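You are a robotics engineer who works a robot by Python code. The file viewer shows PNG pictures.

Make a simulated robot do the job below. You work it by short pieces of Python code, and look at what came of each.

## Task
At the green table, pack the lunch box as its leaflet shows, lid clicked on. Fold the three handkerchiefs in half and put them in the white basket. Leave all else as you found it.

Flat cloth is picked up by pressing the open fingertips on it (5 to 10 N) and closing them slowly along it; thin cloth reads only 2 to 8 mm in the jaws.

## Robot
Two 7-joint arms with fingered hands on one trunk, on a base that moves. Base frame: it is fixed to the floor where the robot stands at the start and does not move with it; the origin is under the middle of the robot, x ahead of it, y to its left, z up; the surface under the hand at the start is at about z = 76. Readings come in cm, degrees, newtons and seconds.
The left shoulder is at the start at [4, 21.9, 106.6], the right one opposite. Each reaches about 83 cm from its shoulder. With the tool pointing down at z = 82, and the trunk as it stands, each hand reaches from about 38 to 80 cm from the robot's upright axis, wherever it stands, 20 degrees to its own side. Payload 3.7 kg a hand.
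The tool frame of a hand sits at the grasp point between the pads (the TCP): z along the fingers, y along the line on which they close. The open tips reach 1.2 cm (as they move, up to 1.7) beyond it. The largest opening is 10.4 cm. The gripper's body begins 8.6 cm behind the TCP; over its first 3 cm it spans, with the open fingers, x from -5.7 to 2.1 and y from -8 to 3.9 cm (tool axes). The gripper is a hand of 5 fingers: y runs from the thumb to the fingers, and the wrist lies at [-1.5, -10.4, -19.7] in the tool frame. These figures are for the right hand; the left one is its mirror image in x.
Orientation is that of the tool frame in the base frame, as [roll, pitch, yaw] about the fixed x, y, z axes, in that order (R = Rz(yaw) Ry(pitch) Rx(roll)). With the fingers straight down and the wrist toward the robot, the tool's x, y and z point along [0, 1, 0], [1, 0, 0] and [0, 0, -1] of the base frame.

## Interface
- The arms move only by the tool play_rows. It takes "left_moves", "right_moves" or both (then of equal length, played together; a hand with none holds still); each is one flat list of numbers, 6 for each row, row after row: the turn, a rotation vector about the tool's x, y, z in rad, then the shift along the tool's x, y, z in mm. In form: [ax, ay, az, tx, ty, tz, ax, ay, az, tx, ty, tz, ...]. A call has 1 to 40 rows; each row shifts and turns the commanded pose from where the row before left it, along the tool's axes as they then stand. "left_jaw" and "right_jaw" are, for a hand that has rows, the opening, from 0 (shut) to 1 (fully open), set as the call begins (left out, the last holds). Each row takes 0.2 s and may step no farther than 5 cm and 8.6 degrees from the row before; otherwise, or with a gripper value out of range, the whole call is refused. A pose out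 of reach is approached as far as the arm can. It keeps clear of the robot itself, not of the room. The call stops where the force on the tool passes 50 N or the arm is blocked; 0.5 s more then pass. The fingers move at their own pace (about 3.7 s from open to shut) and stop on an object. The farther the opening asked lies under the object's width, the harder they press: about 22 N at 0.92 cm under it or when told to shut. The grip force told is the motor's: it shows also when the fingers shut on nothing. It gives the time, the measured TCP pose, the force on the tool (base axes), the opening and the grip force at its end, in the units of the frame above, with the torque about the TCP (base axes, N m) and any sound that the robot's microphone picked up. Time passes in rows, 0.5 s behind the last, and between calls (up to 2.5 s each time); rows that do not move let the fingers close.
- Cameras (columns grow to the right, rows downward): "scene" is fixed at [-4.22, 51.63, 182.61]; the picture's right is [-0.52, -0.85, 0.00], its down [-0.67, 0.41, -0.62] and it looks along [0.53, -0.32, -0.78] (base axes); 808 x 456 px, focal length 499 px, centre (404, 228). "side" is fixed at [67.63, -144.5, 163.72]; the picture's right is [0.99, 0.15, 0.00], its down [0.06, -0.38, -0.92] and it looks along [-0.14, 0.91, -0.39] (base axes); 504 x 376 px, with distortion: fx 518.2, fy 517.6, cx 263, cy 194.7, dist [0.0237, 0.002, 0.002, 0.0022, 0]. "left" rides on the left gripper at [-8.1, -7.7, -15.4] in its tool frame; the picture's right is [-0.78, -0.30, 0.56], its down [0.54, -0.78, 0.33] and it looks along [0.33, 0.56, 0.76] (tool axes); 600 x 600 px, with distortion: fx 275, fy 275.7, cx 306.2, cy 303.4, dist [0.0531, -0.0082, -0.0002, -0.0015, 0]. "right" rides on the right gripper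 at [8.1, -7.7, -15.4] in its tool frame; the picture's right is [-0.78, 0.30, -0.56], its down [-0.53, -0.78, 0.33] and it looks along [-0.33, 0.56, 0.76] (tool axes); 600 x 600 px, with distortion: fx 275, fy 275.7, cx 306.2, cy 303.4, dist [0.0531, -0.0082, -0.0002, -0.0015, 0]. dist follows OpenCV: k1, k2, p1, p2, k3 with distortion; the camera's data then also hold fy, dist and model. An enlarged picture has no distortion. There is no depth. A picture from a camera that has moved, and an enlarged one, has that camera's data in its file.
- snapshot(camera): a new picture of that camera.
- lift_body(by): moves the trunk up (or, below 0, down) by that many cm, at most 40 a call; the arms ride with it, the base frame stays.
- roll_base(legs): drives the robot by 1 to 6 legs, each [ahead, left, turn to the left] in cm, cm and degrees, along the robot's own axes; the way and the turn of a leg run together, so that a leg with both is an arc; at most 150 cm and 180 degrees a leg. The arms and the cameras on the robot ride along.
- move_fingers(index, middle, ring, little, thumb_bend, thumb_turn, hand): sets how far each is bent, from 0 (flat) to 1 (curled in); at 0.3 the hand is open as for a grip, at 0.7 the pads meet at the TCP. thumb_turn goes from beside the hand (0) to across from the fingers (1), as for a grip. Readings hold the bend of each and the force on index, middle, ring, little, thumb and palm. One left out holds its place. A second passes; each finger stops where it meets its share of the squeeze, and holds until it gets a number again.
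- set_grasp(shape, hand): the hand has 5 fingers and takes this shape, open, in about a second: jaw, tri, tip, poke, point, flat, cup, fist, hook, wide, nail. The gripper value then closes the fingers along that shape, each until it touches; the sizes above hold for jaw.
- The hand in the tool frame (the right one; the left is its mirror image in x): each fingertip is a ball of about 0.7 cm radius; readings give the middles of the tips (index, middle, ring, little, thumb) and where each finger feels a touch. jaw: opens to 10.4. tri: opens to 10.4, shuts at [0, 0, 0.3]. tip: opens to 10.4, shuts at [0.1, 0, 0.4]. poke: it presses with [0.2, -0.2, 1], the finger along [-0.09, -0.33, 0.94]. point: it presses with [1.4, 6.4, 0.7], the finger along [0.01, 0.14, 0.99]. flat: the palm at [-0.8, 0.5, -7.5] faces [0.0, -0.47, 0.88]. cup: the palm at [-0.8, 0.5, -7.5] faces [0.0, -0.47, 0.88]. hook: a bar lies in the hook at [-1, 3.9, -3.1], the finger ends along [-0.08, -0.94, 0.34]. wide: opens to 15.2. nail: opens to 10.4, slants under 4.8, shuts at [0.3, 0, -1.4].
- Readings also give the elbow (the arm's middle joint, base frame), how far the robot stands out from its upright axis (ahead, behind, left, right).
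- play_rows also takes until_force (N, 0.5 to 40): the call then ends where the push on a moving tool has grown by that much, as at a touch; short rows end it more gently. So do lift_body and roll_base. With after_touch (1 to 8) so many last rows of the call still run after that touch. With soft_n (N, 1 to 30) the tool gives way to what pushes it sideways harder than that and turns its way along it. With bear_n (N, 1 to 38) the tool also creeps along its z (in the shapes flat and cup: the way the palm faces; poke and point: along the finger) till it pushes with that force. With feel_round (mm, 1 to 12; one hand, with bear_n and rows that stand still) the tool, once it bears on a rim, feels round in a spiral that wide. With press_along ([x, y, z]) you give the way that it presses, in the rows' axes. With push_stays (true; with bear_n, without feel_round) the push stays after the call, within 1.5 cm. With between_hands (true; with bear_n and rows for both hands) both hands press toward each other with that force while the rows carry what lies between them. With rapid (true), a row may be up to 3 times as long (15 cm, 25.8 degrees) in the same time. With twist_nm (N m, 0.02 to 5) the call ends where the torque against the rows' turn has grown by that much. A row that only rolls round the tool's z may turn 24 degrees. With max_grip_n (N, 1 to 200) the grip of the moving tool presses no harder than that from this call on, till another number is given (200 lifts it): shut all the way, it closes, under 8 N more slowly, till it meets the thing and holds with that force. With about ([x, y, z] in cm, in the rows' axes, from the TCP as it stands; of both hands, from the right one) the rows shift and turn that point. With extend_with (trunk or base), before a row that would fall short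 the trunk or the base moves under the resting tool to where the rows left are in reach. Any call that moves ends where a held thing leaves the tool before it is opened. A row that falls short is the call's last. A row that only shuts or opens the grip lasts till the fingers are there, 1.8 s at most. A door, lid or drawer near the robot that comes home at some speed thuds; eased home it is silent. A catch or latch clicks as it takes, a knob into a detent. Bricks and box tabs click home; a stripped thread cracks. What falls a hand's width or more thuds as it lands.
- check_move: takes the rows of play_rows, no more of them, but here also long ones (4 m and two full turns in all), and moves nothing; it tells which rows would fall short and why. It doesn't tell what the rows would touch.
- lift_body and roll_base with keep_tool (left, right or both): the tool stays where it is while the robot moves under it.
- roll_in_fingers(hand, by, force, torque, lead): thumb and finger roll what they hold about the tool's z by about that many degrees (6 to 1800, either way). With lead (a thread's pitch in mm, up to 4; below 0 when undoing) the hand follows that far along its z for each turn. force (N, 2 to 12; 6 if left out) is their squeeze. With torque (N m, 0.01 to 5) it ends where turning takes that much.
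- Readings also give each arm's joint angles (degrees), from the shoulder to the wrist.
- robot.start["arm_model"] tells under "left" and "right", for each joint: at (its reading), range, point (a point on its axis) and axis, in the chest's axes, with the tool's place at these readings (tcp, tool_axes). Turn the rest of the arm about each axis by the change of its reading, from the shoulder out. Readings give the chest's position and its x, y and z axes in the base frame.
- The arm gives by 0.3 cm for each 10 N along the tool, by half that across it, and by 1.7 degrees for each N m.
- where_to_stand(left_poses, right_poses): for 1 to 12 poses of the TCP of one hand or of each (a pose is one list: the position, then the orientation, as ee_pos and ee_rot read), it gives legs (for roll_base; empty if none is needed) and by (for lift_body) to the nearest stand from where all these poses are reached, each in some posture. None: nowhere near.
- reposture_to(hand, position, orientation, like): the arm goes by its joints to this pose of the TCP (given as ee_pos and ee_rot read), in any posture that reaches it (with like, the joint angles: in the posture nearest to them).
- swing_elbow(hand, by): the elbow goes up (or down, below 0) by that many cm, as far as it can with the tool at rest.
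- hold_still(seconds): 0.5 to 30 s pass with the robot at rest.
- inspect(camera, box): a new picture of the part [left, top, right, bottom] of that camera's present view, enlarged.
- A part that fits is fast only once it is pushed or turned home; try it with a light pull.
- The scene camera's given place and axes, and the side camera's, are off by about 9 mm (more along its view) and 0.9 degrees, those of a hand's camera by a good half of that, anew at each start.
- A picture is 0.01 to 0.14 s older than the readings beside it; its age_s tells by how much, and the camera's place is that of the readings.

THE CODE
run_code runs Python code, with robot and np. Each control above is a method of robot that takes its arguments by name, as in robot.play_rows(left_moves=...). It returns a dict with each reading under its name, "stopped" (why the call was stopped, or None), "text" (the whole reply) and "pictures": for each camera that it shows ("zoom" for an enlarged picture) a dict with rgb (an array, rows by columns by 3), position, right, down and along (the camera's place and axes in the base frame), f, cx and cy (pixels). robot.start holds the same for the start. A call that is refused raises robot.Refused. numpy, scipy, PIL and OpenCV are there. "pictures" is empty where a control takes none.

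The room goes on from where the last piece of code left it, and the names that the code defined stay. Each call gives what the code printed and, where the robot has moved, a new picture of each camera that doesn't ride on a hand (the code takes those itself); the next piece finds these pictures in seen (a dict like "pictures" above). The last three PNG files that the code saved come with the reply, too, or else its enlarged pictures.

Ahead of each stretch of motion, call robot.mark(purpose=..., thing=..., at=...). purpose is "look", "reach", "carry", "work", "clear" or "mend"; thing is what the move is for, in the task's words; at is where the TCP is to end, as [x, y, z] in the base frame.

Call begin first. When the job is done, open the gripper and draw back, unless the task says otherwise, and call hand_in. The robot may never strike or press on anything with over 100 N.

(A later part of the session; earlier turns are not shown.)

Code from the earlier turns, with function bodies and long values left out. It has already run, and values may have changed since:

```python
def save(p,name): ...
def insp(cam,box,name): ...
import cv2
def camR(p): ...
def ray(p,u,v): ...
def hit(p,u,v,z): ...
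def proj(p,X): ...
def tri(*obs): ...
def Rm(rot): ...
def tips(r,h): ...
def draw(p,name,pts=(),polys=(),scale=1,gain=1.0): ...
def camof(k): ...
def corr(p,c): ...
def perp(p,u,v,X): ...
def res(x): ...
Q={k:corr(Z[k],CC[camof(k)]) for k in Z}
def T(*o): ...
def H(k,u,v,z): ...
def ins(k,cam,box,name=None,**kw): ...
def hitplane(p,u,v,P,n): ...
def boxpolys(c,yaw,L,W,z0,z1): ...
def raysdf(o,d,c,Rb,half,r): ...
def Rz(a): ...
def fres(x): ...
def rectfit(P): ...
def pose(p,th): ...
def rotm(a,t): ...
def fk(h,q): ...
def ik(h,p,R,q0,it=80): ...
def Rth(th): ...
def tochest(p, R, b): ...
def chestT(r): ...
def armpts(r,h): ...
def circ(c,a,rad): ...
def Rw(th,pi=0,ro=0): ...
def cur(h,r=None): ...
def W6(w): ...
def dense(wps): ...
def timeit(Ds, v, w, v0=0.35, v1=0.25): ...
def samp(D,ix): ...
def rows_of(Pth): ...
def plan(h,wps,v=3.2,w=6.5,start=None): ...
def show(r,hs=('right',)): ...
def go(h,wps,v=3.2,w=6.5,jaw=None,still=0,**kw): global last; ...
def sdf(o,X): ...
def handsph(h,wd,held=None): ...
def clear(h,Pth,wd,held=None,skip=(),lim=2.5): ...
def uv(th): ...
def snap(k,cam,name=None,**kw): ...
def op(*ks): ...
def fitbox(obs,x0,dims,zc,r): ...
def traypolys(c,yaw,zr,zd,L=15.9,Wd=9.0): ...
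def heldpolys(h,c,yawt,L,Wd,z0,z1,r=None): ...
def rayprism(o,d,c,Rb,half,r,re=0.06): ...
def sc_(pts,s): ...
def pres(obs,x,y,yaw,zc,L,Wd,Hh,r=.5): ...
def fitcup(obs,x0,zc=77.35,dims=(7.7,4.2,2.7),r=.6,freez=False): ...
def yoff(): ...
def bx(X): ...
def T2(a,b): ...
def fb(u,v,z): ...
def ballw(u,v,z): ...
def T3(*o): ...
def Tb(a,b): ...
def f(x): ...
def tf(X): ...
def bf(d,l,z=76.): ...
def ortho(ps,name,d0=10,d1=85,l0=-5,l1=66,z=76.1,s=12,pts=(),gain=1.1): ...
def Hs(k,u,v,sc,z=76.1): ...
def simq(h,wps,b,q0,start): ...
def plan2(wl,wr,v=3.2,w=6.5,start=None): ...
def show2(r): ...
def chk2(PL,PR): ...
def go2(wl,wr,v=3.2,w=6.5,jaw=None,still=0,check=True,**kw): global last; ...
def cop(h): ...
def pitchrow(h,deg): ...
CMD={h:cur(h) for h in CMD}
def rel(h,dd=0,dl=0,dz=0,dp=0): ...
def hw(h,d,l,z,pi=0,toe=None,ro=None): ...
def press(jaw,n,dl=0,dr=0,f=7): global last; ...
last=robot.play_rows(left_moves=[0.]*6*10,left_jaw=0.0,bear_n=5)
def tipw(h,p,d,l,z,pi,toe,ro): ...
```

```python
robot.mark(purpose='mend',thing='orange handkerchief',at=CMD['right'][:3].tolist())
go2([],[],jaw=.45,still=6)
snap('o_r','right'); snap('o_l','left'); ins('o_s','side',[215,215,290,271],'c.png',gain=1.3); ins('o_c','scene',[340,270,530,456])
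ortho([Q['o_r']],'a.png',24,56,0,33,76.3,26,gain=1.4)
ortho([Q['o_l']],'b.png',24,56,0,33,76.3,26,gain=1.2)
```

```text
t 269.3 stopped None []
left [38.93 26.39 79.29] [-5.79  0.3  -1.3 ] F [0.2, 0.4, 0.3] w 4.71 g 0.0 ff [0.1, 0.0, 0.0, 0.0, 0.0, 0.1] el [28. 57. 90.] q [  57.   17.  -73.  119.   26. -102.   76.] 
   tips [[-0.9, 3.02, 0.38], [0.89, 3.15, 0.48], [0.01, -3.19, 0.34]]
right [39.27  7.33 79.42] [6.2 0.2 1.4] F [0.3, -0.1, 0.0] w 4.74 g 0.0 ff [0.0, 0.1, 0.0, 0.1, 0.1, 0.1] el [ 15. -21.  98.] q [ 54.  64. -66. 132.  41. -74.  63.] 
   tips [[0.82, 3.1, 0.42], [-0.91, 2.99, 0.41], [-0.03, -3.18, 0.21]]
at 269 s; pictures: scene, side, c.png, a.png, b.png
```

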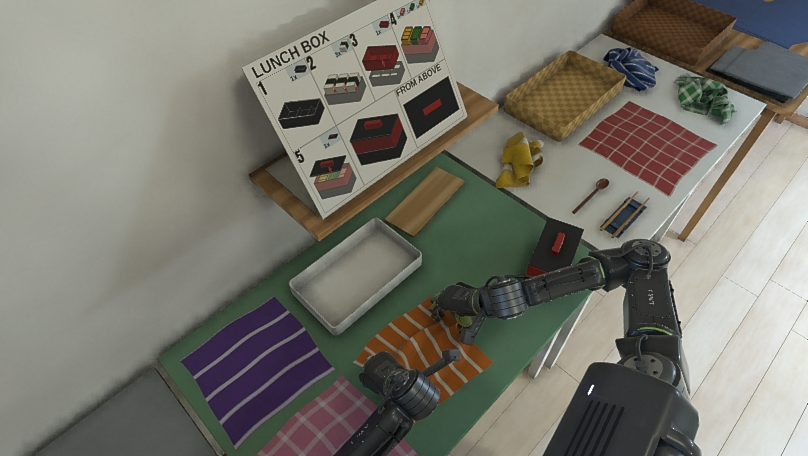

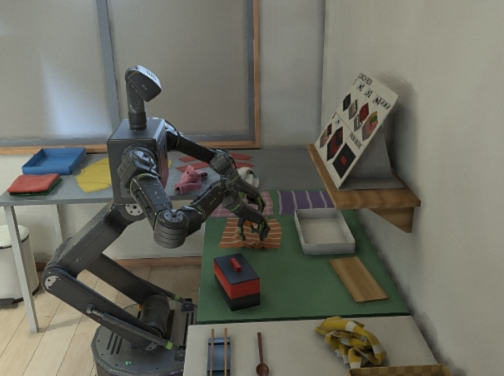

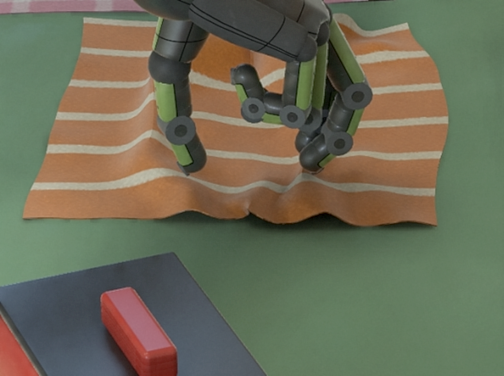

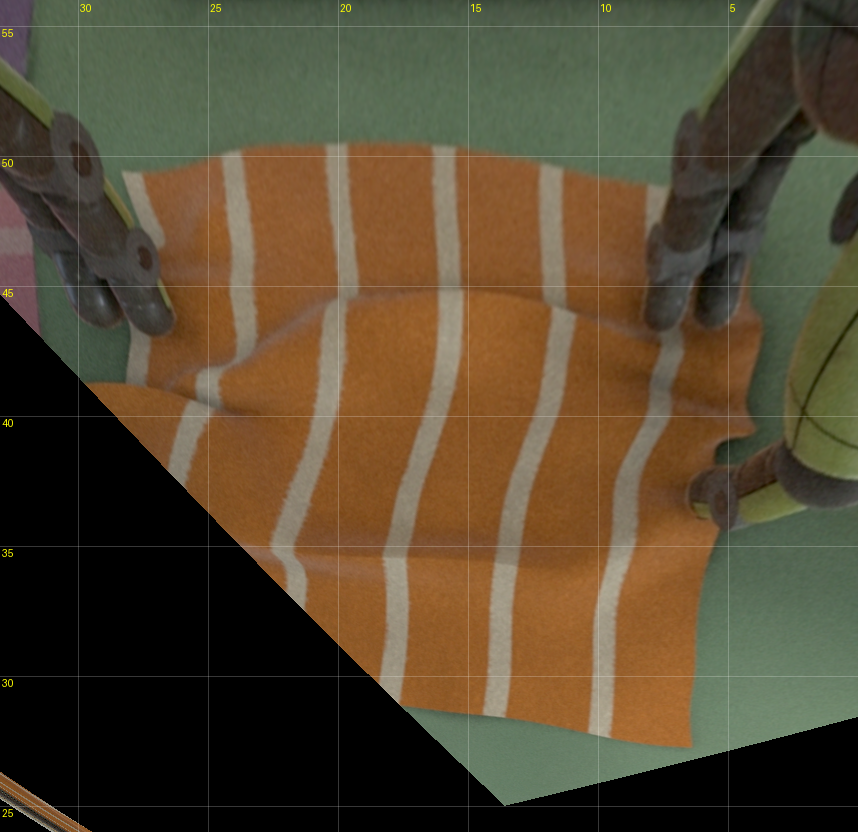

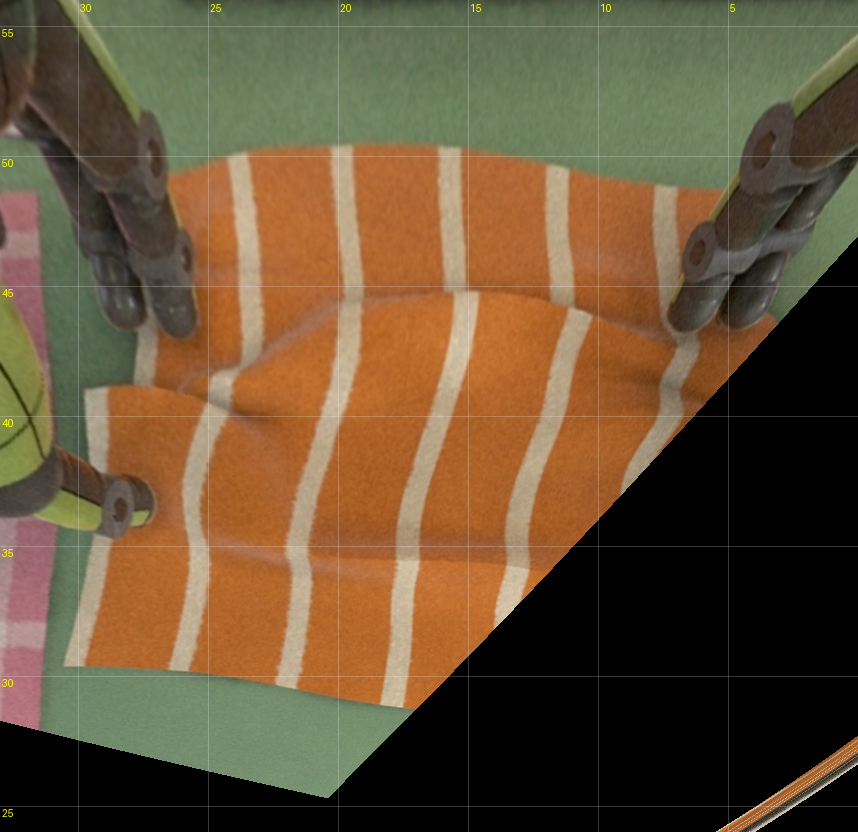

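```python
ins('z1','side',[238,232,270,256],'a.png',gain=1.4)
ins('z2','right',[250,300,390,440],'b.png',gain=1.7)
ins('z3','left',[230,290,370,430],'c.png',gain=1.3)
A=ortho([Q['o_r']],'t.png',24,56,0,33,76.3,26); B=ortho([Q['o_l']],'t.png',24,56,0,33,76.3,26)
def trace(I,d,l,sg,n):
    I=cv2.GaussianBlur(I.astype(np.float32),(0,0),1.5); wv=np.clip(I[...,2]/(I[...,0]+8)-.5,0,None)*(I[...,0]>.95*I[...,1])*(I[...,0]>70)
    out={}; x=(33-l)*26; y0=int((56-d)*26)
    for k in range(n):
        y=y0+sg*k; xs=np.arange(max(int(x)-16,0),int(x)+17); w=wv[y,xs]
        if w.sum()>.8: x=(w*xs).sum()/w.sum(); out[y]=33-x/26
    return out
Cr,Cl=tf(Q['o_r']['position']),tf(Q['o_l']['position']); print(Cr,Cl)
for nm,(d,l,sg,n) in dict(s2=(49.3,11.7,1,420),s3=(50.1,15.9,1,520),s4=(50.1,19.9,1,420),s5=(49.8,24,1,300)).items():
    a,b=trace(A,d,l,sg,n),trace(B,d,l,sg,n); o=[]
    for y in sorted(set(a)&set(b))[::20]:
        k=(a[y]-b[y])/(Cl[1]-Cr[1]); f=1/(1+k); h=(Cr[2]-76.3)*(1-f)
        o.append((round(Cr[0]+(56-y/26-Cr[0])*f,1),round(h,1)))
    print(nm,[(float(p),float(q)) for p,q in o])
```

```text
[30.8  14.56 94.95] [30.76 19.24 94.57]
s2 [(48.4, 0.9), (47.7, 0.9), (47.0, 0.9), (46.2, 0.9), (45.4, 1.0), (44.6, 1.1), (43.9, 1.1), (42.2, 2.0), (41.9, 1.4), (41.4, 1.0), (40.8, 0.9), (40.0, 0.9), (39.2, 1.0), (38.5, 1.0), (37.8, 0.9), (37.1, 0.8), (36.4, 0.8), (35.7, 0.8), (34.9, 1.1), (34.0, 1.7), (33.4, 1.4)]
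s3 [(49.3, 0.8), (48.5, 0.9), (47.8, 0.8), (47.1, 0.8), (46.4, 0.7), (45.6, 0.8), (44.9, 0.8), (43.2, 2.0), (42.6, 2.0), (42.0, 1.8), (41.5, 1.4), (41.0, 1.1), (40.4, 0.9), (39.7, 0.8), (39.0, 0.8), (38.2, 0.8), (37.5, 0.9), (36.7, 0.9), (36.0, 0.9), (35.2, 1.0), (34.4, 1.8), (33.7, 1.5), (33.1, 0.8), (32.4, 0.6), (31.6, 0.6), (30.9, 0.7)]
s4 [(49.3, 0.7), (48.6, 0.8), (47.8, 0.8), (47.1, 0.8), (46.4, 0.7), (45.7, 0.7), (45.0, 0.7), (44.0, 0.9), (42.5, 2.1), (41.7, 2.2), (41.2, 2.0), (40.7, 1.7), (40.1, 1.4), (39.6, 1.0), (39.0, 0.8), (38.2, 0.8), (37.5, 0.9), (36.7, 1.1), (35.9, 1.4), (35.0, 1.9), (34.3, 1.8)]
s5 [(49.0, 0.8), (48.1, 1.0), (47.4, 1.0), (46.7, 0.9), (46.0, 0.9), (45.2, 0.9), (44.3, 1.2), (43.6, 1.1), (43.0, 1.0), (42.3, 0.9)]
at 269 s; pictures: b.png, c.png, t.png
```

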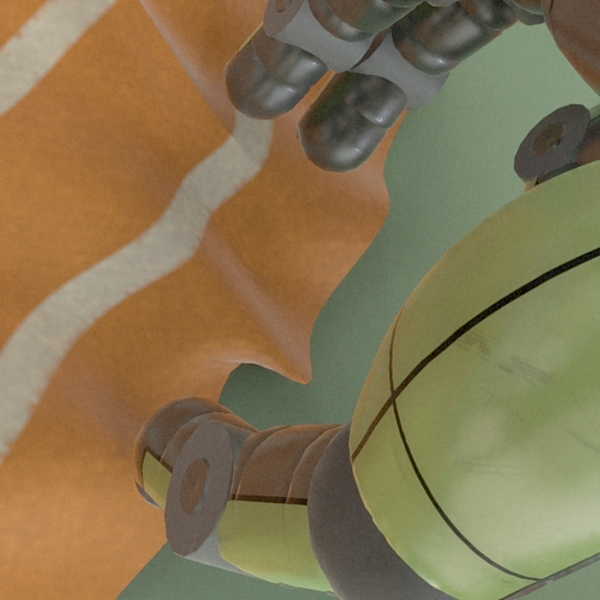

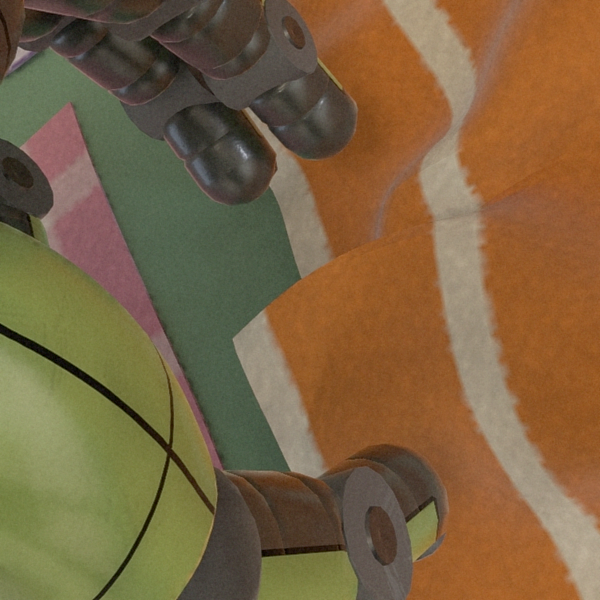

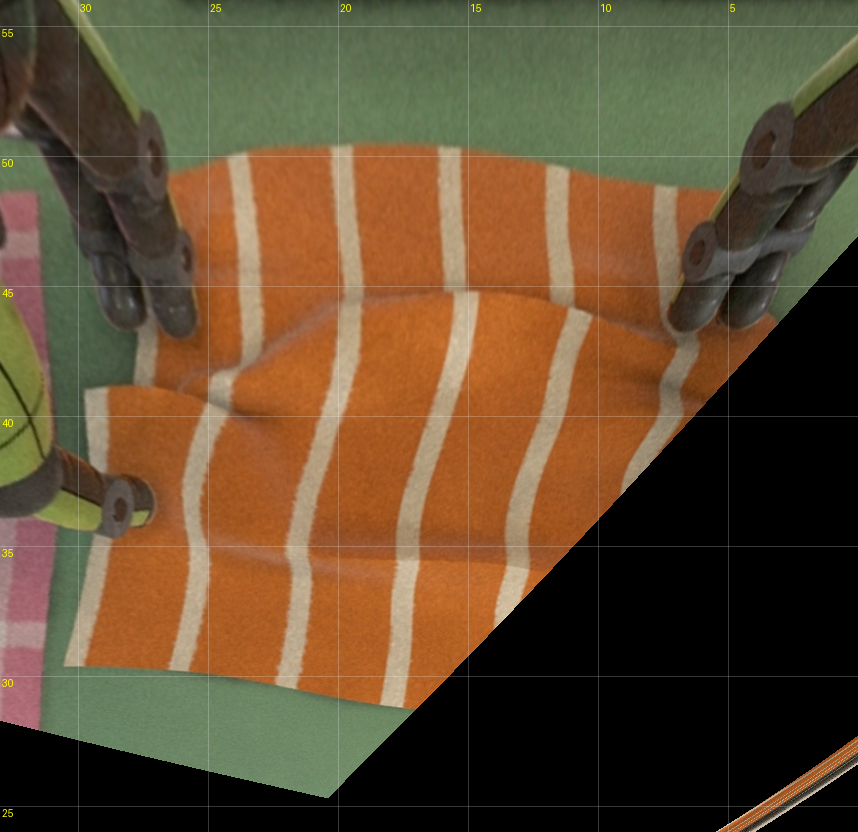

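```python
wl=[hw('left',42.5,26.2,80.6,1.5,6,1.5),hw('left',46.3,25.8,79.2,2.5,6,1.5),hw('left',46.7,25.8,77.2,2.5,6,1.5)]
wr=[hw('right',42.5,7.2,80.0,1.5,6,1.5),hw('right',45.9,7.0,79.2,2.5,6,1.5),hw('right',46.2,7.0,77.55,2.5,6,1.5)]
wl2=[hw('left',52.0,25.6,77.2,2.5,6,1.5)]; wr2=[hw('right',50.3,6.8,77.55,2.5,6,1.5)]
PL,PR=plan2(wl,wr,1.2,4); A,B=plan2(wl2,wr2,.8,4,start={'left':PL[-1],'right':PR[-1]})
print(chk2(np.r_[PL,A[1:]],np.r_[PR,B[1:]]))
clear('left',np.r_[PL,A[1:]],1.3,skip=('table',)); clear('right',np.r_[PR,B[1:]],1.3,skip=('table',))
```

```text
every row is in reach
20 rows {'basket': (1.56, 'sph8', 'row20.8')}
20 rows {'basket': (2.41, 'sph8', 'row20.8')}
at 269 s; pictures: scene, side
```

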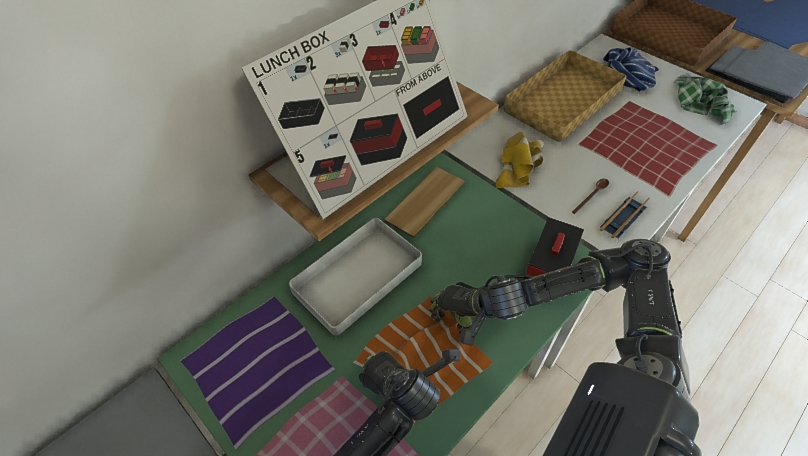

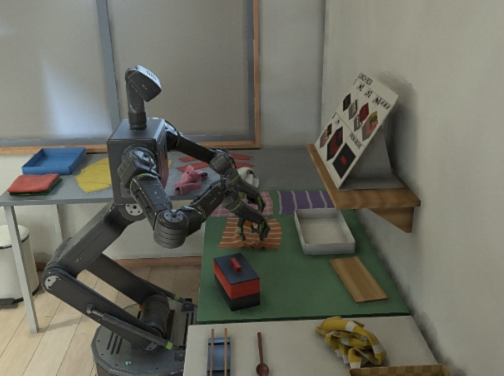

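```python
wl=[hw('left',42.5,26.2,80.7,1.5,6,1.5),hw('left',45.6,25.9,79.2,2.5,6,1.5),hw('left',45.9,25.9,77.15,2.5,6,1.5)]
wl2=[hw('left',50.8,25.8,77.15,2.5,6,1.5)]
robot.mark(purpose='mend',thing='orange handkerchief',at=[float(x) for x in wr2[-1][:3]])
go2(wl,wr,1.2,4,jaw=.13,still=1)
go2(wl2,wr2,.6,4,still=1,bear_n=3)
snap('o_r','right'); snap('o_l','left'); ins('o_s','side',[205,212,295,268],'c.png',gain=1.3); ins('o_c','scene',[340,270,530,456])
ortho([Q['o_c']],'a.png',24,58,0,34,76.3,24,gain=1.2)
ortho([Q['o_r'],Q['o_l']],'b.png',24,58,0,34,76.3,24,gain=1.2)
```

```text
t 271.9 stopped None []
left [45.92 25.88 77.13] [-6.33  2.4  -1.6 ] F [0.0, 0.3, 0.4] w 1.46 g 0.0 ff [0.0, 0.1, 0.1, 0.0, 0.0, 0.0] el [28. 57. 91.] q [ 58.  17. -73. 105.  24. -89.  70.] 
   tips [[-0.89, 1.42, 0.46], [0.86, 1.39, 0.38], [0.03, -1.46, 0.3]]
right [46.21  7.07 77.55] [6.23 2.7  1.4 ] F [0.3, 0.1, 0.5] w 1.36 g 0.0 ff [0.1, 0.0, 0.0, 0.1, 0.1, 0.1] el [ 17. -19.  96.] q [ 54.  57. -66. 118.  39. -67.  56.] 
   tips [[0.87, 1.38, 0.4], [-0.91, 1.44, 0.37], [-0.03, -1.53, 0.35]]
t 274.6 stopped None []
left [50.91 25.76 77.05] [-6.33  2.5  -1.6 ] F [1.8, 0.3, 2.5] w 1.4 g 0.0 ff [0.1, 0.0, 0.0, 0.1, 0.0, 0.0] el [29. 56. 92.] q [ 60.  14. -71.  94.  26. -83.  64.] 
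   tips [[-0.89, 1.42, 0.46], [0.86, 1.39, 0.38], [0.02, -1.37, 0.29]]
right [50.38  6.79 77.52] [6.14 2.6  1.4 ] F [0.0, 0.2, 3.6] w 1.4 g 0.0 ff [0.1, 0.1, 0.1, 0.0, 0.0, 0.0] el [ 19. -18.  96.] q [ 56.  52. -65. 109.  42. -65.  51.] 
   tips [[0.88, 1.38, 0.41], [-0.86, 1.23, 0.45], [0.04, -1.3, 0.28]]
at 275 s; pictures: scene, side, c.png, a.png, b.png
```

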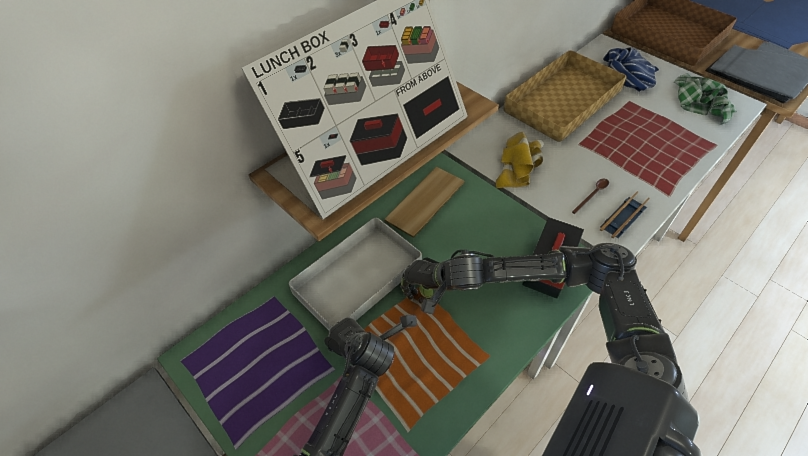

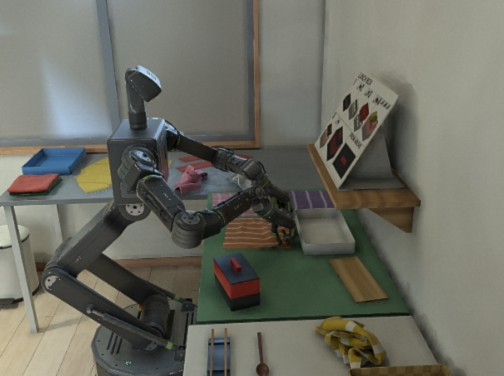

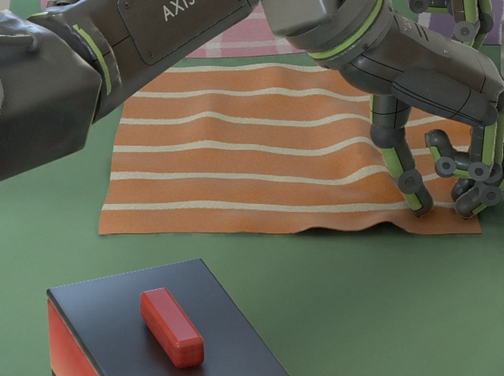

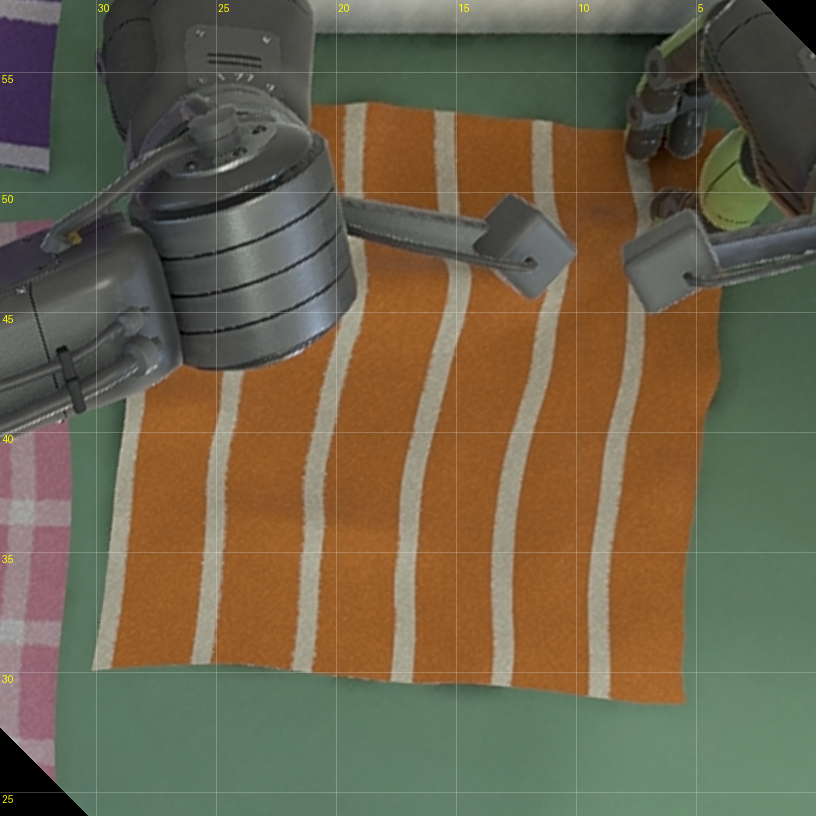

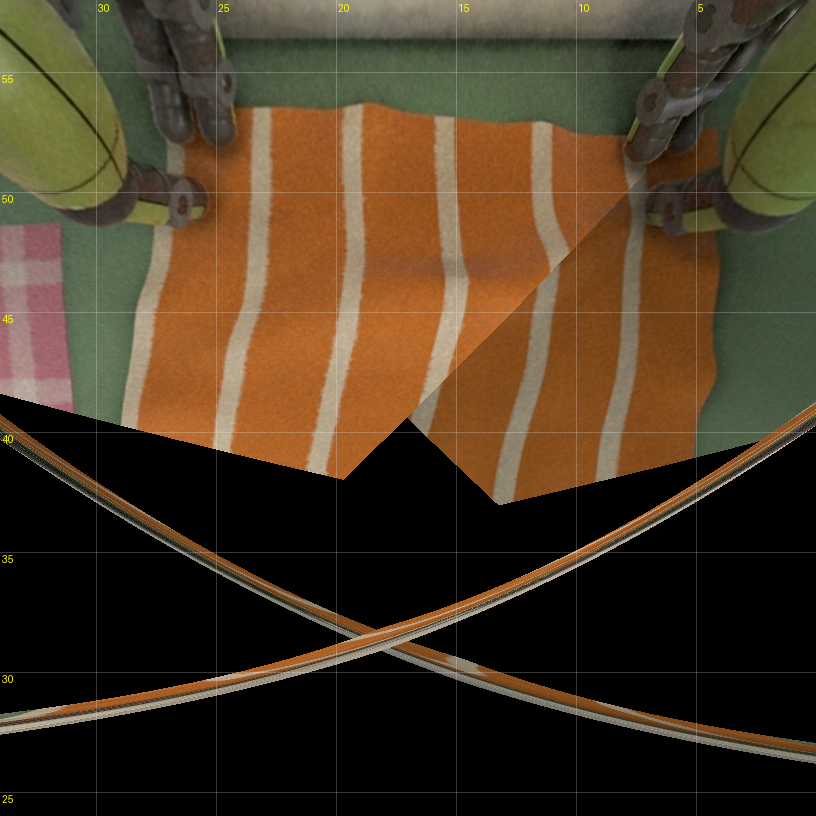

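```python
robot.mark(purpose='reach',thing='orange handkerchief',at=bf(42.2,6.9,77.45).tolist())
go2([rel('left',dz=1.6,dd=-.5)],[rel('right',dz=1.6,dd=-.5)],v=1.2)
go2([hw('left',46,25.9,79.3,1,6,1.5),hw('left',43.1,25.9,78.4,.6,6,1.5),hw('left',43.1,25.9,77.3,.6,6,1.5)],[hw('right',45.3,6.9,79.5,1,6,1.5),hw('right',42.2,6.9,78.7,.4,6,1.5),hw('right',42.2,6.9,77.7,.4,6,1.5)],v=1.0,w=3,jaw=.47,still=1)
F0={h:cop(h) for h in('left','right')}
press(None,5,0,0,7)
snap('o_r','right'); snap('o_l','left'); ins('o_s','side',[215,215,290,271],'c.png',gain=1.3)
T=[tf(p) for h in('left','right') for p in np.array(tips(last,h))[[0,1,4]]]; print(np.array(T))
ortho([Q['o_r']],'a.png',24,58,0,34,76.3,24,gain=1.4,pts=T)
ortho([Q['o_l']],'b.png',24,58,0,34,76.3,24,gain=1.2,pts=T)
```

```text
t 275.9 stopped None []
left [50.33 25.75 78.55] [-6.33  2.4  -1.6 ] F [0.2, 0.5, -0.1] w 1.46 g 0.1 ff [0.0, 0.0, 0.1, 0.0, 0.1, 0.0] el [29. 56. 92.] q [ 61.  14. -70.  96.  27. -85.  65.] 
   tips [[-0.89, 1.42, 0.46], [0.86, 1.39, 0.38], [0.04, -1.68, 0.28]]
right [49.77  6.78 78.92] [6.24 2.6  1.4 ] F [0.2, 0.2, -0.3] w 1.49 g 0.1 ff [0.0, 0.1, 0.0, 0.0, 0.0, 0.0] el [ 19. -18.  96.] q [ 57.  54. -64. 111.  43. -67.  51.] 
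   tips [[0.88, 1.38, 0.41], [-0.86, 1.23, 0.45], [-0.01, -1.58, 0.33]]
t 278.5 stopped None []
left [42.97 25.86 77.18] [-5.88  0.8  -1.5 ] F [0.5, 0.3, 0.1] w 4.77 g 0.1 ff [0.0, 0.1, 0.1, 0.0, 0.0, 0.0] el [28. 57. 90.] q [ 56.  17. -73. 110.  24. -94.  72.] 
   tips [[-0.87, 3.18, 0.37], [0.91, 3.26, 0.39], [0.05, -3.24, 0.29]]
right [42.14  6.9  77.5 ] [6.09 0.4  1.9 ] F [0.3, 0.1, 0.0] w 4.77 g 0.1 ff [0.0, 0.0, 0.1, 0.0, 0.0, 0.0] el [ 15. -21.  96.] q [ 51.  61. -64. 125.  40. -70.  59.] 
   tips [[0.86, 3.07, 0.36], [-0.99, 3.09, 0.38], [0.02, -3.19, 0.34]]
t 280.0 stopped None []
left [43.   25.84 77.05] [-5.88  0.7  -1.6 ] F [-0.3, 1.3, 6.9] w 4.93 g 0.1 ff [0.0, 0.0, 0.0, 0.1, 0.1, 0.0] el [28. 57. 90.] q [ 56.  16. -73. 109.  24. -94.  72.] 
   tips [[-0.87, 3.18, 0.37], [0.87, 3.05, 0.42], [0.13, -3.27, 0.34]]
right [42.19  6.94 77.49] [5.99 0.5  1.6 ] F [0.0, -1.1, 7.9] w 4.84 g 0.1 ff [0.1, 0.0, 0.0, 0.0, 0.1, 0.0] el [ 16. -20.  96.] q [ 51.  60. -64. 125.  39. -70.  59.] 
   tips [[0.9, 3.15, 0.41], [-0.99, 3.09, 0.38], [0.04, -3.33, 0.21]]
left dF [ 0.46 -0.41 -5.74] dM [ 0.21 -0.04  0.04] cop y -3.6
right dF [-0.48 -0.17 -6.69] dM [ 0.01 -0.07  0.06] cop y -0.2
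[[46.07 24.64 76.74]
 [46.12 26.38 76.64]
 [39.76 26.29 76.67]
 [45.23  8.17 77.13]
 [45.37  6.29 77.11]
 [38.88  6.64 77.25]]
at 280 s; pictures: scene, side, c.png, a.png, b.png
```

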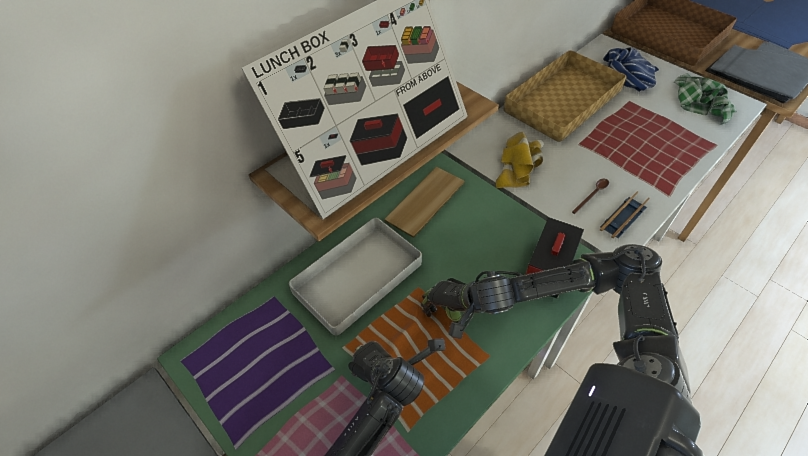

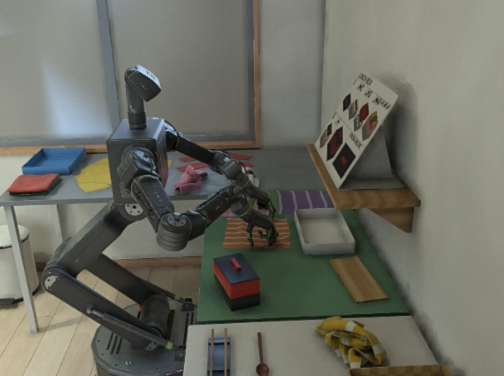

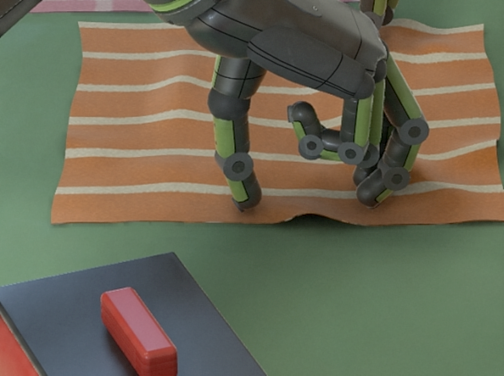

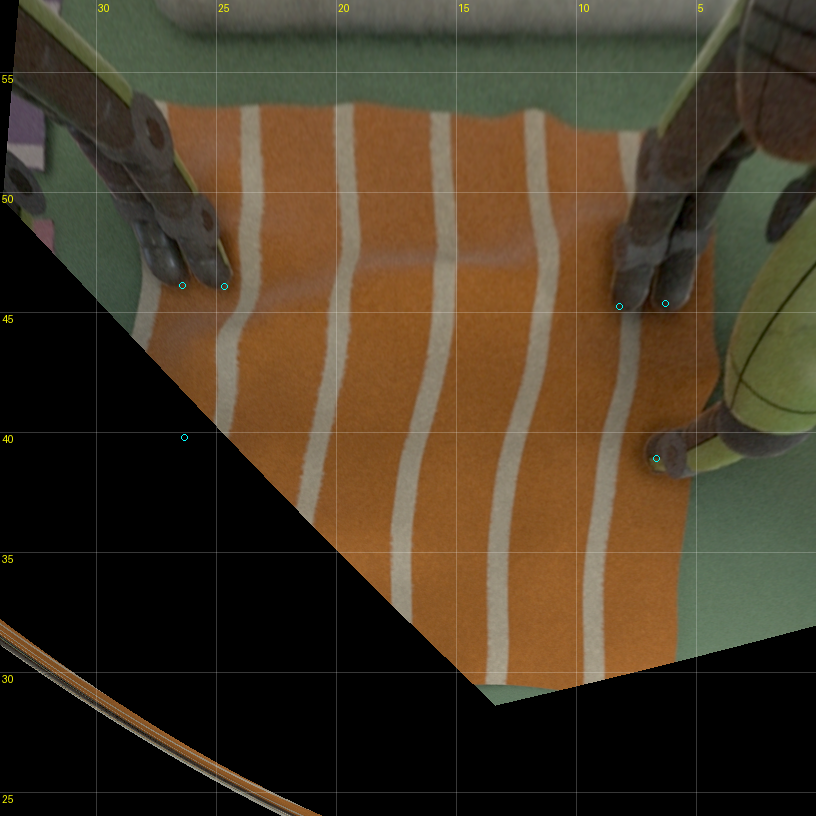

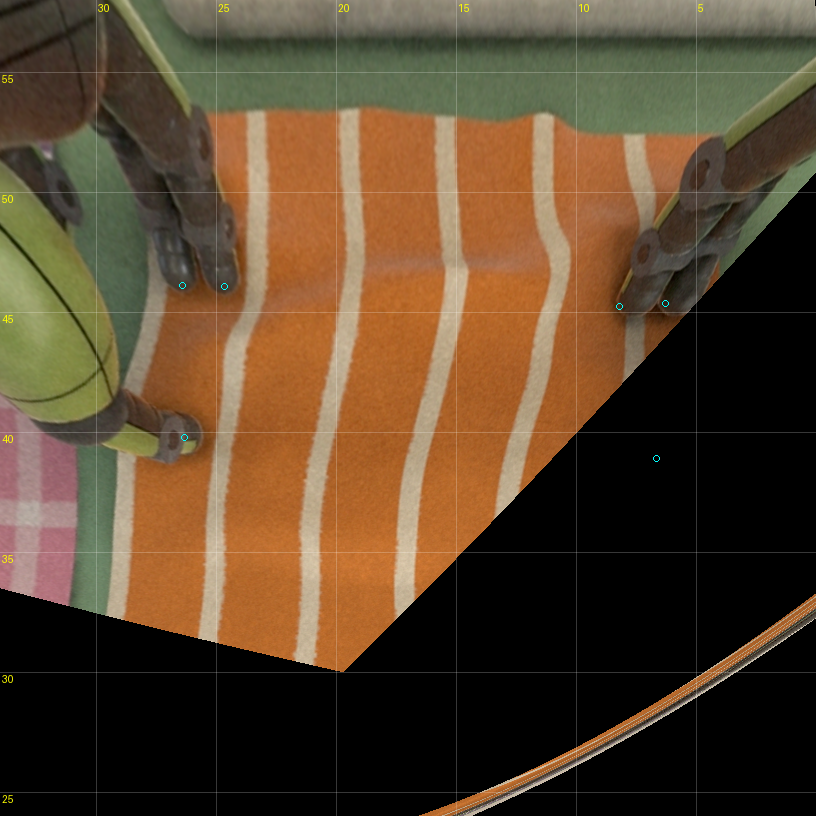

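```python
robot.mark(purpose='work',thing='orange handkerchief',at=CMD['right'][:3].tolist())
press(0,11,-.6,0,6)
ins('o_s','side',[230,215,290,260],'a.png',gain=1.3)
snap('o_r','right','b.png',gain=1.4); snap('o_l','left','c.png',gain=1.2)
```

```text
t 282.7 stopped None []
left [42.97 25.82 76.86] [-5.8 -0.  -1.4] F [-0.7, 1.6, 2.9] w 1.43 g 21.9 ff [0.0, 0.1, 0.1, 0.0, 0.0, 0.1] el [28. 57. 90.] q [ 56.  16. -73. 109.  25. -94.  72.] 
   tips [[-0.65, -0.14, 0.22], [1.03, 1.3, -0.03], [0.15, -0.74, -0.12]]
right [42.13  6.92 77.21] [6.09 0.2  1.7 ] F [0.2, 0.5, 0.5] w 0.9 g 21.8 ff [0.1, 0.0, 0.0, 0.0, 0.0, 0.0] el [ 15. -21.  96.] q [ 51.  60. -64. 125.  39. -70.  59.] 
   tips [[0.61, -0.58, 0.12], [-0.91, 1.42, 0.09], [-0.3, 0.09, -0.43]]
left dF [-0.    0.03 -5.25] dM [-0.08 -0.06  0.02] cop y 1.6
right dF [-0.37 -0.37 -5.16] dM [-0.04 -0.    0.02] cop y 0.8
at 283 s; pictures: scene, side, a.png, b.png, c.png
```

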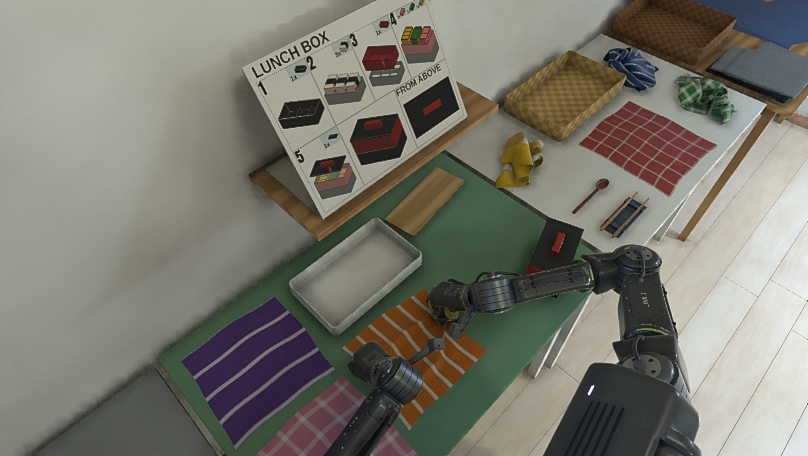

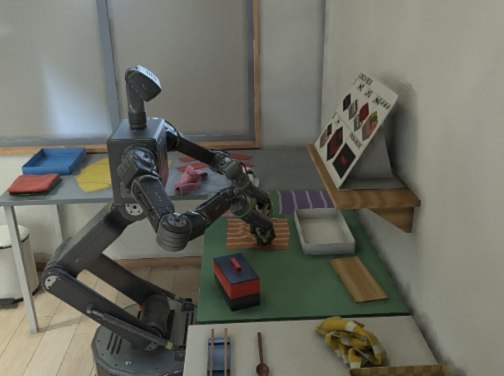

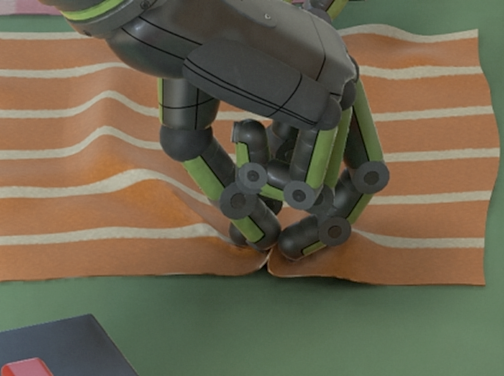

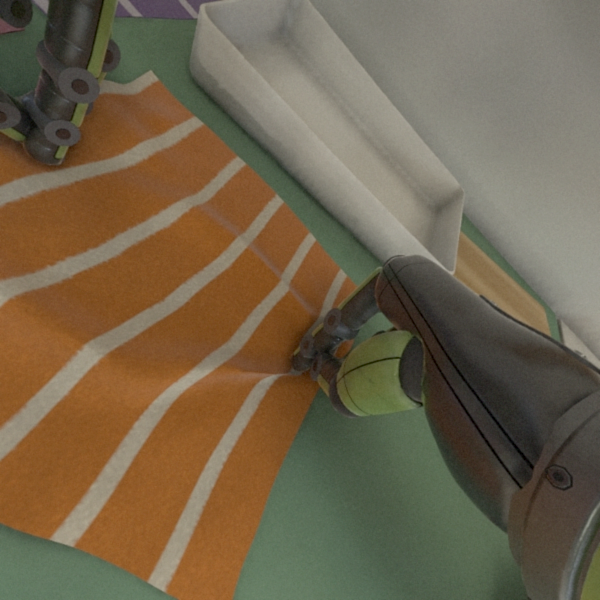

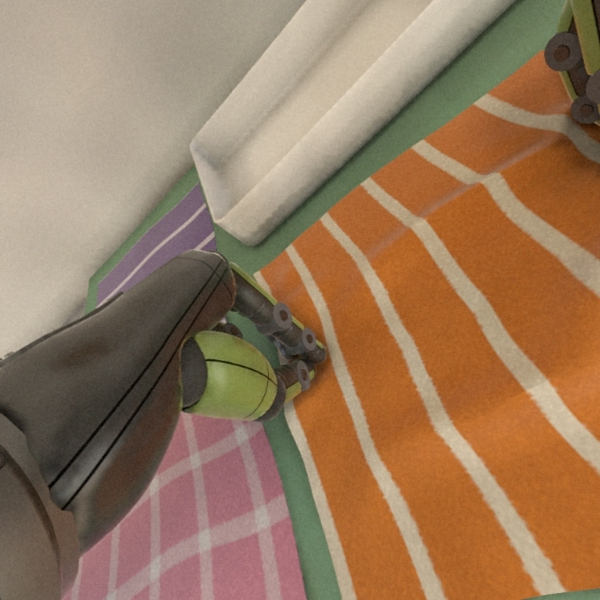

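```python
ins('z1','right',[0,90,130,220],'a.png',gain=1.7)
ins('z3','left',[240,300,360,420],'b.png',gain=1.4)
ins('z2','side',[252,233,276,251],'c.png',gain=1.5)
```

```text
at 283 s; pictures: a.png, b.png, c.png
```

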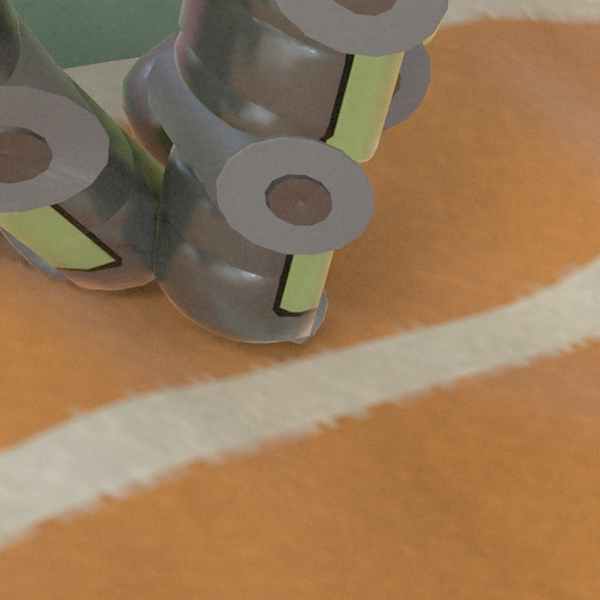

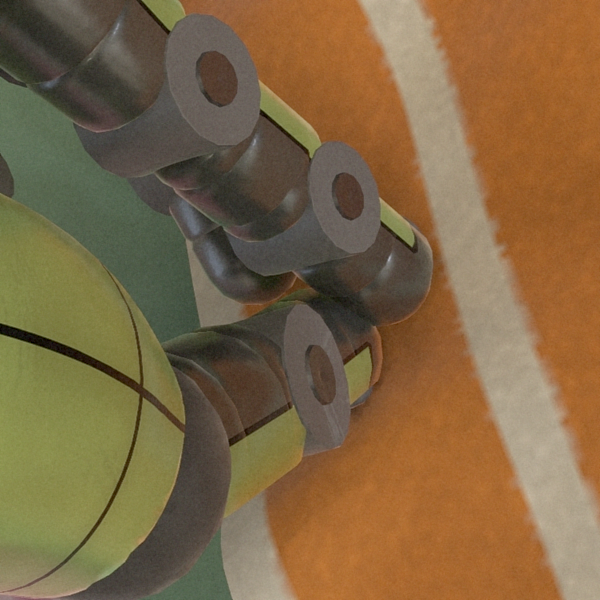

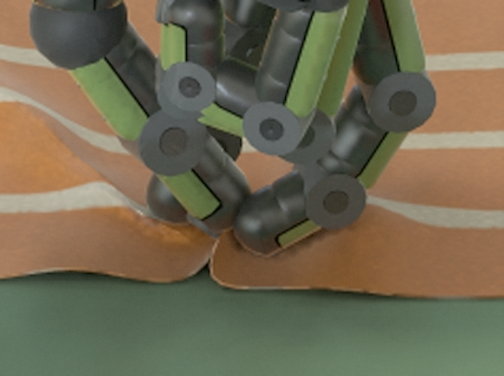

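```python
go2([],[],still=3,bear_n=6)
robot.mark(purpose='carry',thing='orange handkerchief',at=bf(42.1,6.9,79.7).tolist())
go2([rel('left',dz=2.6)],[rel('right',dz=2.6)],v=.7)
if last['stopped']: go2([rel('left',dz=79.5-CMD['left'][2])],[rel('right',dz=79.8-CMD['right'][2])],v=.7)
ins('o_s','side',[225,210,295,262],'a.png',gain=1.3)
snap('o_r','right','b.png',gain=1.4); snap('o_l','left','c.png',gain=1.2)
```

```text
t 284.3 stopped None []
left [43.02 25.79 76.91] [-5.8  0.1 -1.4] F [0.9, 0.1, 3.3] w 0.0 g 22.1 ff [0.0, 0.0, 0.1, 0.1, 0.0, 0.1] el [28. 57. 90.] q [ 56.  16. -73. 109.  25. -94.  72.] 
   tips [[-0.92, -0.28, 0.17], [1.01, 0.69, 0.22], [0.11, 0.29, 0.13]]
right [42.21  6.96 77.1 ] [5.99 0.5  1.7 ] F [0.9, -0.3, 6.2] w 0.43 g 22.2 ff [0.1, 0.0, 0.0, 0.1, 0.0, 0.0] el [ 15. -20.  96.] q [ 51.  60. -64. 125.  39. -70.  59.] 
   tips [[0.59, -0.55, 0.09], [-0.94, 1.07, -0.02], [-0.24, 0.36, -0.27]]
t 285.2 stopped stopped in row 3 (left hand): the held thing left the tool; the commanded pose is now the measured one []
left [43.01 25.85 77.62] [-5.8 -0.1 -1.4] F [0.5, 0.3, 0.2] w 0.0 g 22.5 ff [0.0, 0.0, 0.0, 0.0, 0.0, 0.1] el [28. 57. 90.] q [ 57.  16. -72. 109.  26. -95.  72.] 
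   tips [[-0.92, -0.28, 0.17], [0.94, 0.71, 0.28], [0.11, 0.29, 0.13]]
right [42.11  6.94 77.55] [6.09 0.2  1.6 ] F [0.1, -0.2, -0.2] w 0.43 g 22.3 ff [0.0, 0.0, 0.0, 0.0, 0.1, 0.0] el [ 16. -21.  96.] q [ 51.  60. -64. 126.  40. -71.  59.] 
   tips [[0.59, -0.55, 0.09], [-0.89, 1.05, 0.11], [-0.33, 0.44, -0.24]]
t 286.7 stopped None []
left [43.02 25.84 79.48] [-5.7 -0.1 -1.4] F [0.1, 0.2, -0.1] w 0.0 g 3.0 ff [0.0, 0.0, 0.1, 0.0, 0.0, 0.0] el [28. 57. 91.] q [ 58.  16. -70. 110.  27. -97.  71.] 
   tips [[-1.09, 0.1, 0.37], [1.03, 0.98, 0.4], [0.27, -0.06, -0.05]]
right [42.05  6.9  79.74] [6.09 0.2  1.6 ] F [0.2, 0.1, -0.3] w 0.43 g 22.2 ff [0.0, 0.0, 0.1, 0.0, 0.1, 0.1] el [ 16. -21.  97.] q [ 53.  61. -62. 127.  43. -74.  58.] 
   tips [[0.59, -0.55, 0.09], [-0.89, 1.05, 0.11], [-0.33, 0.44, -0.24]]
at 287 s; pictures: scene, side, a.png, b.png, c.png
```

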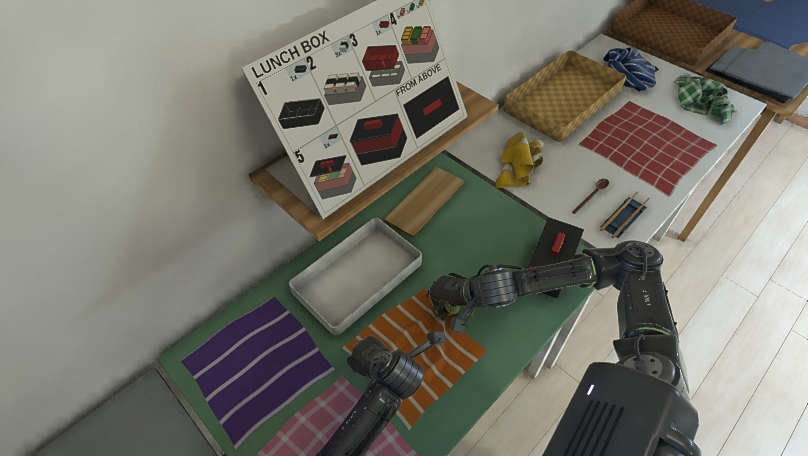

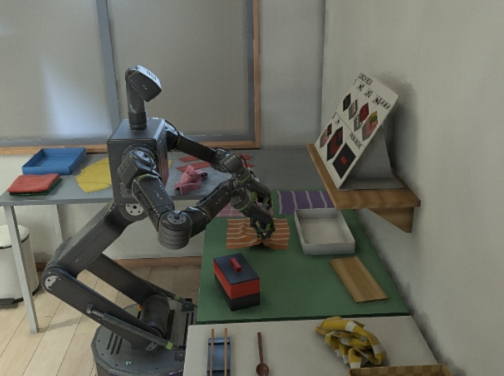

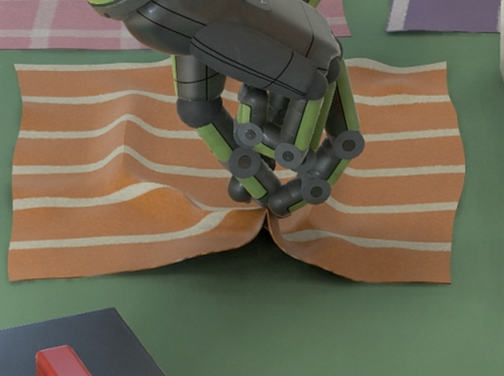

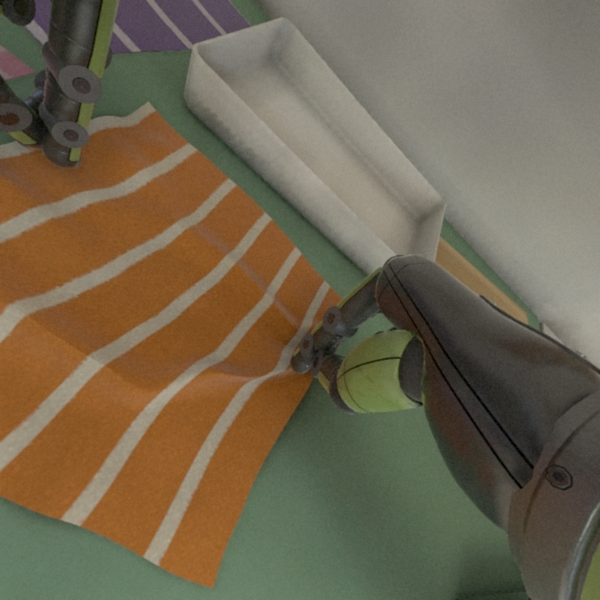

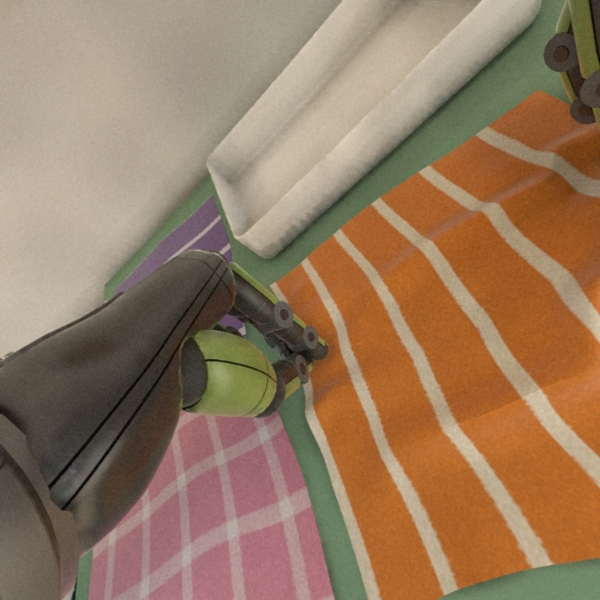

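```python
robot.mark(purpose='mend',thing='orange handkerchief',at=CMD['left'][:3].tolist())
last=robot.play_rows(left_moves=[0.]*6*6,left_jaw=.55); show2(last)
snap('o_r','right'); snap('o_l','left'); ins('o_s','side',[215,208,295,268],'c.png',gain=1.3)
ortho([Q['o_r']],'a.png',24,58,0,34,76.3,24,gain=1.4)
ortho([Q['o_l']],'b.png',24,58,0,34,76.3,24,gain=1.2)
```

```text
t 288.9 stopped None []
left [43.02 25.84 79.46] [-5.7 -0.1 -1.4] F [-0.1, 0.5, -0.1] w 5.7 g 0.0 ff [0.0, 0.0, 0.1, 0.0, 0.0, 0.0] el [28. 57. 91.] q [ 58.  16. -70. 110.  27. -97.  71.] 
   tips [[-0.78, 3.54, 0.35], [0.92, 3.6, 0.43], [-0.06, -3.7, 0.31]]
right [42.06  6.9  79.83] [6.09 0.2  1.6 ] F [0.0, 0.0, -0.4] w 0.43 g 21.9 ff [0.0, 0.1, 0.0, 0.0, 0.0, 0.1] el [ 16. -21.  97.] q [ 54.  61. -62. 127.  43. -74.  58.] 
   tips [[0.59, -0.55, 0.09], [-0.89, 1.05, 0.11], [-0.33, 0.44, -0.24]]
at 289 s; pictures: scene, side, c.png, a.png, b.png
```

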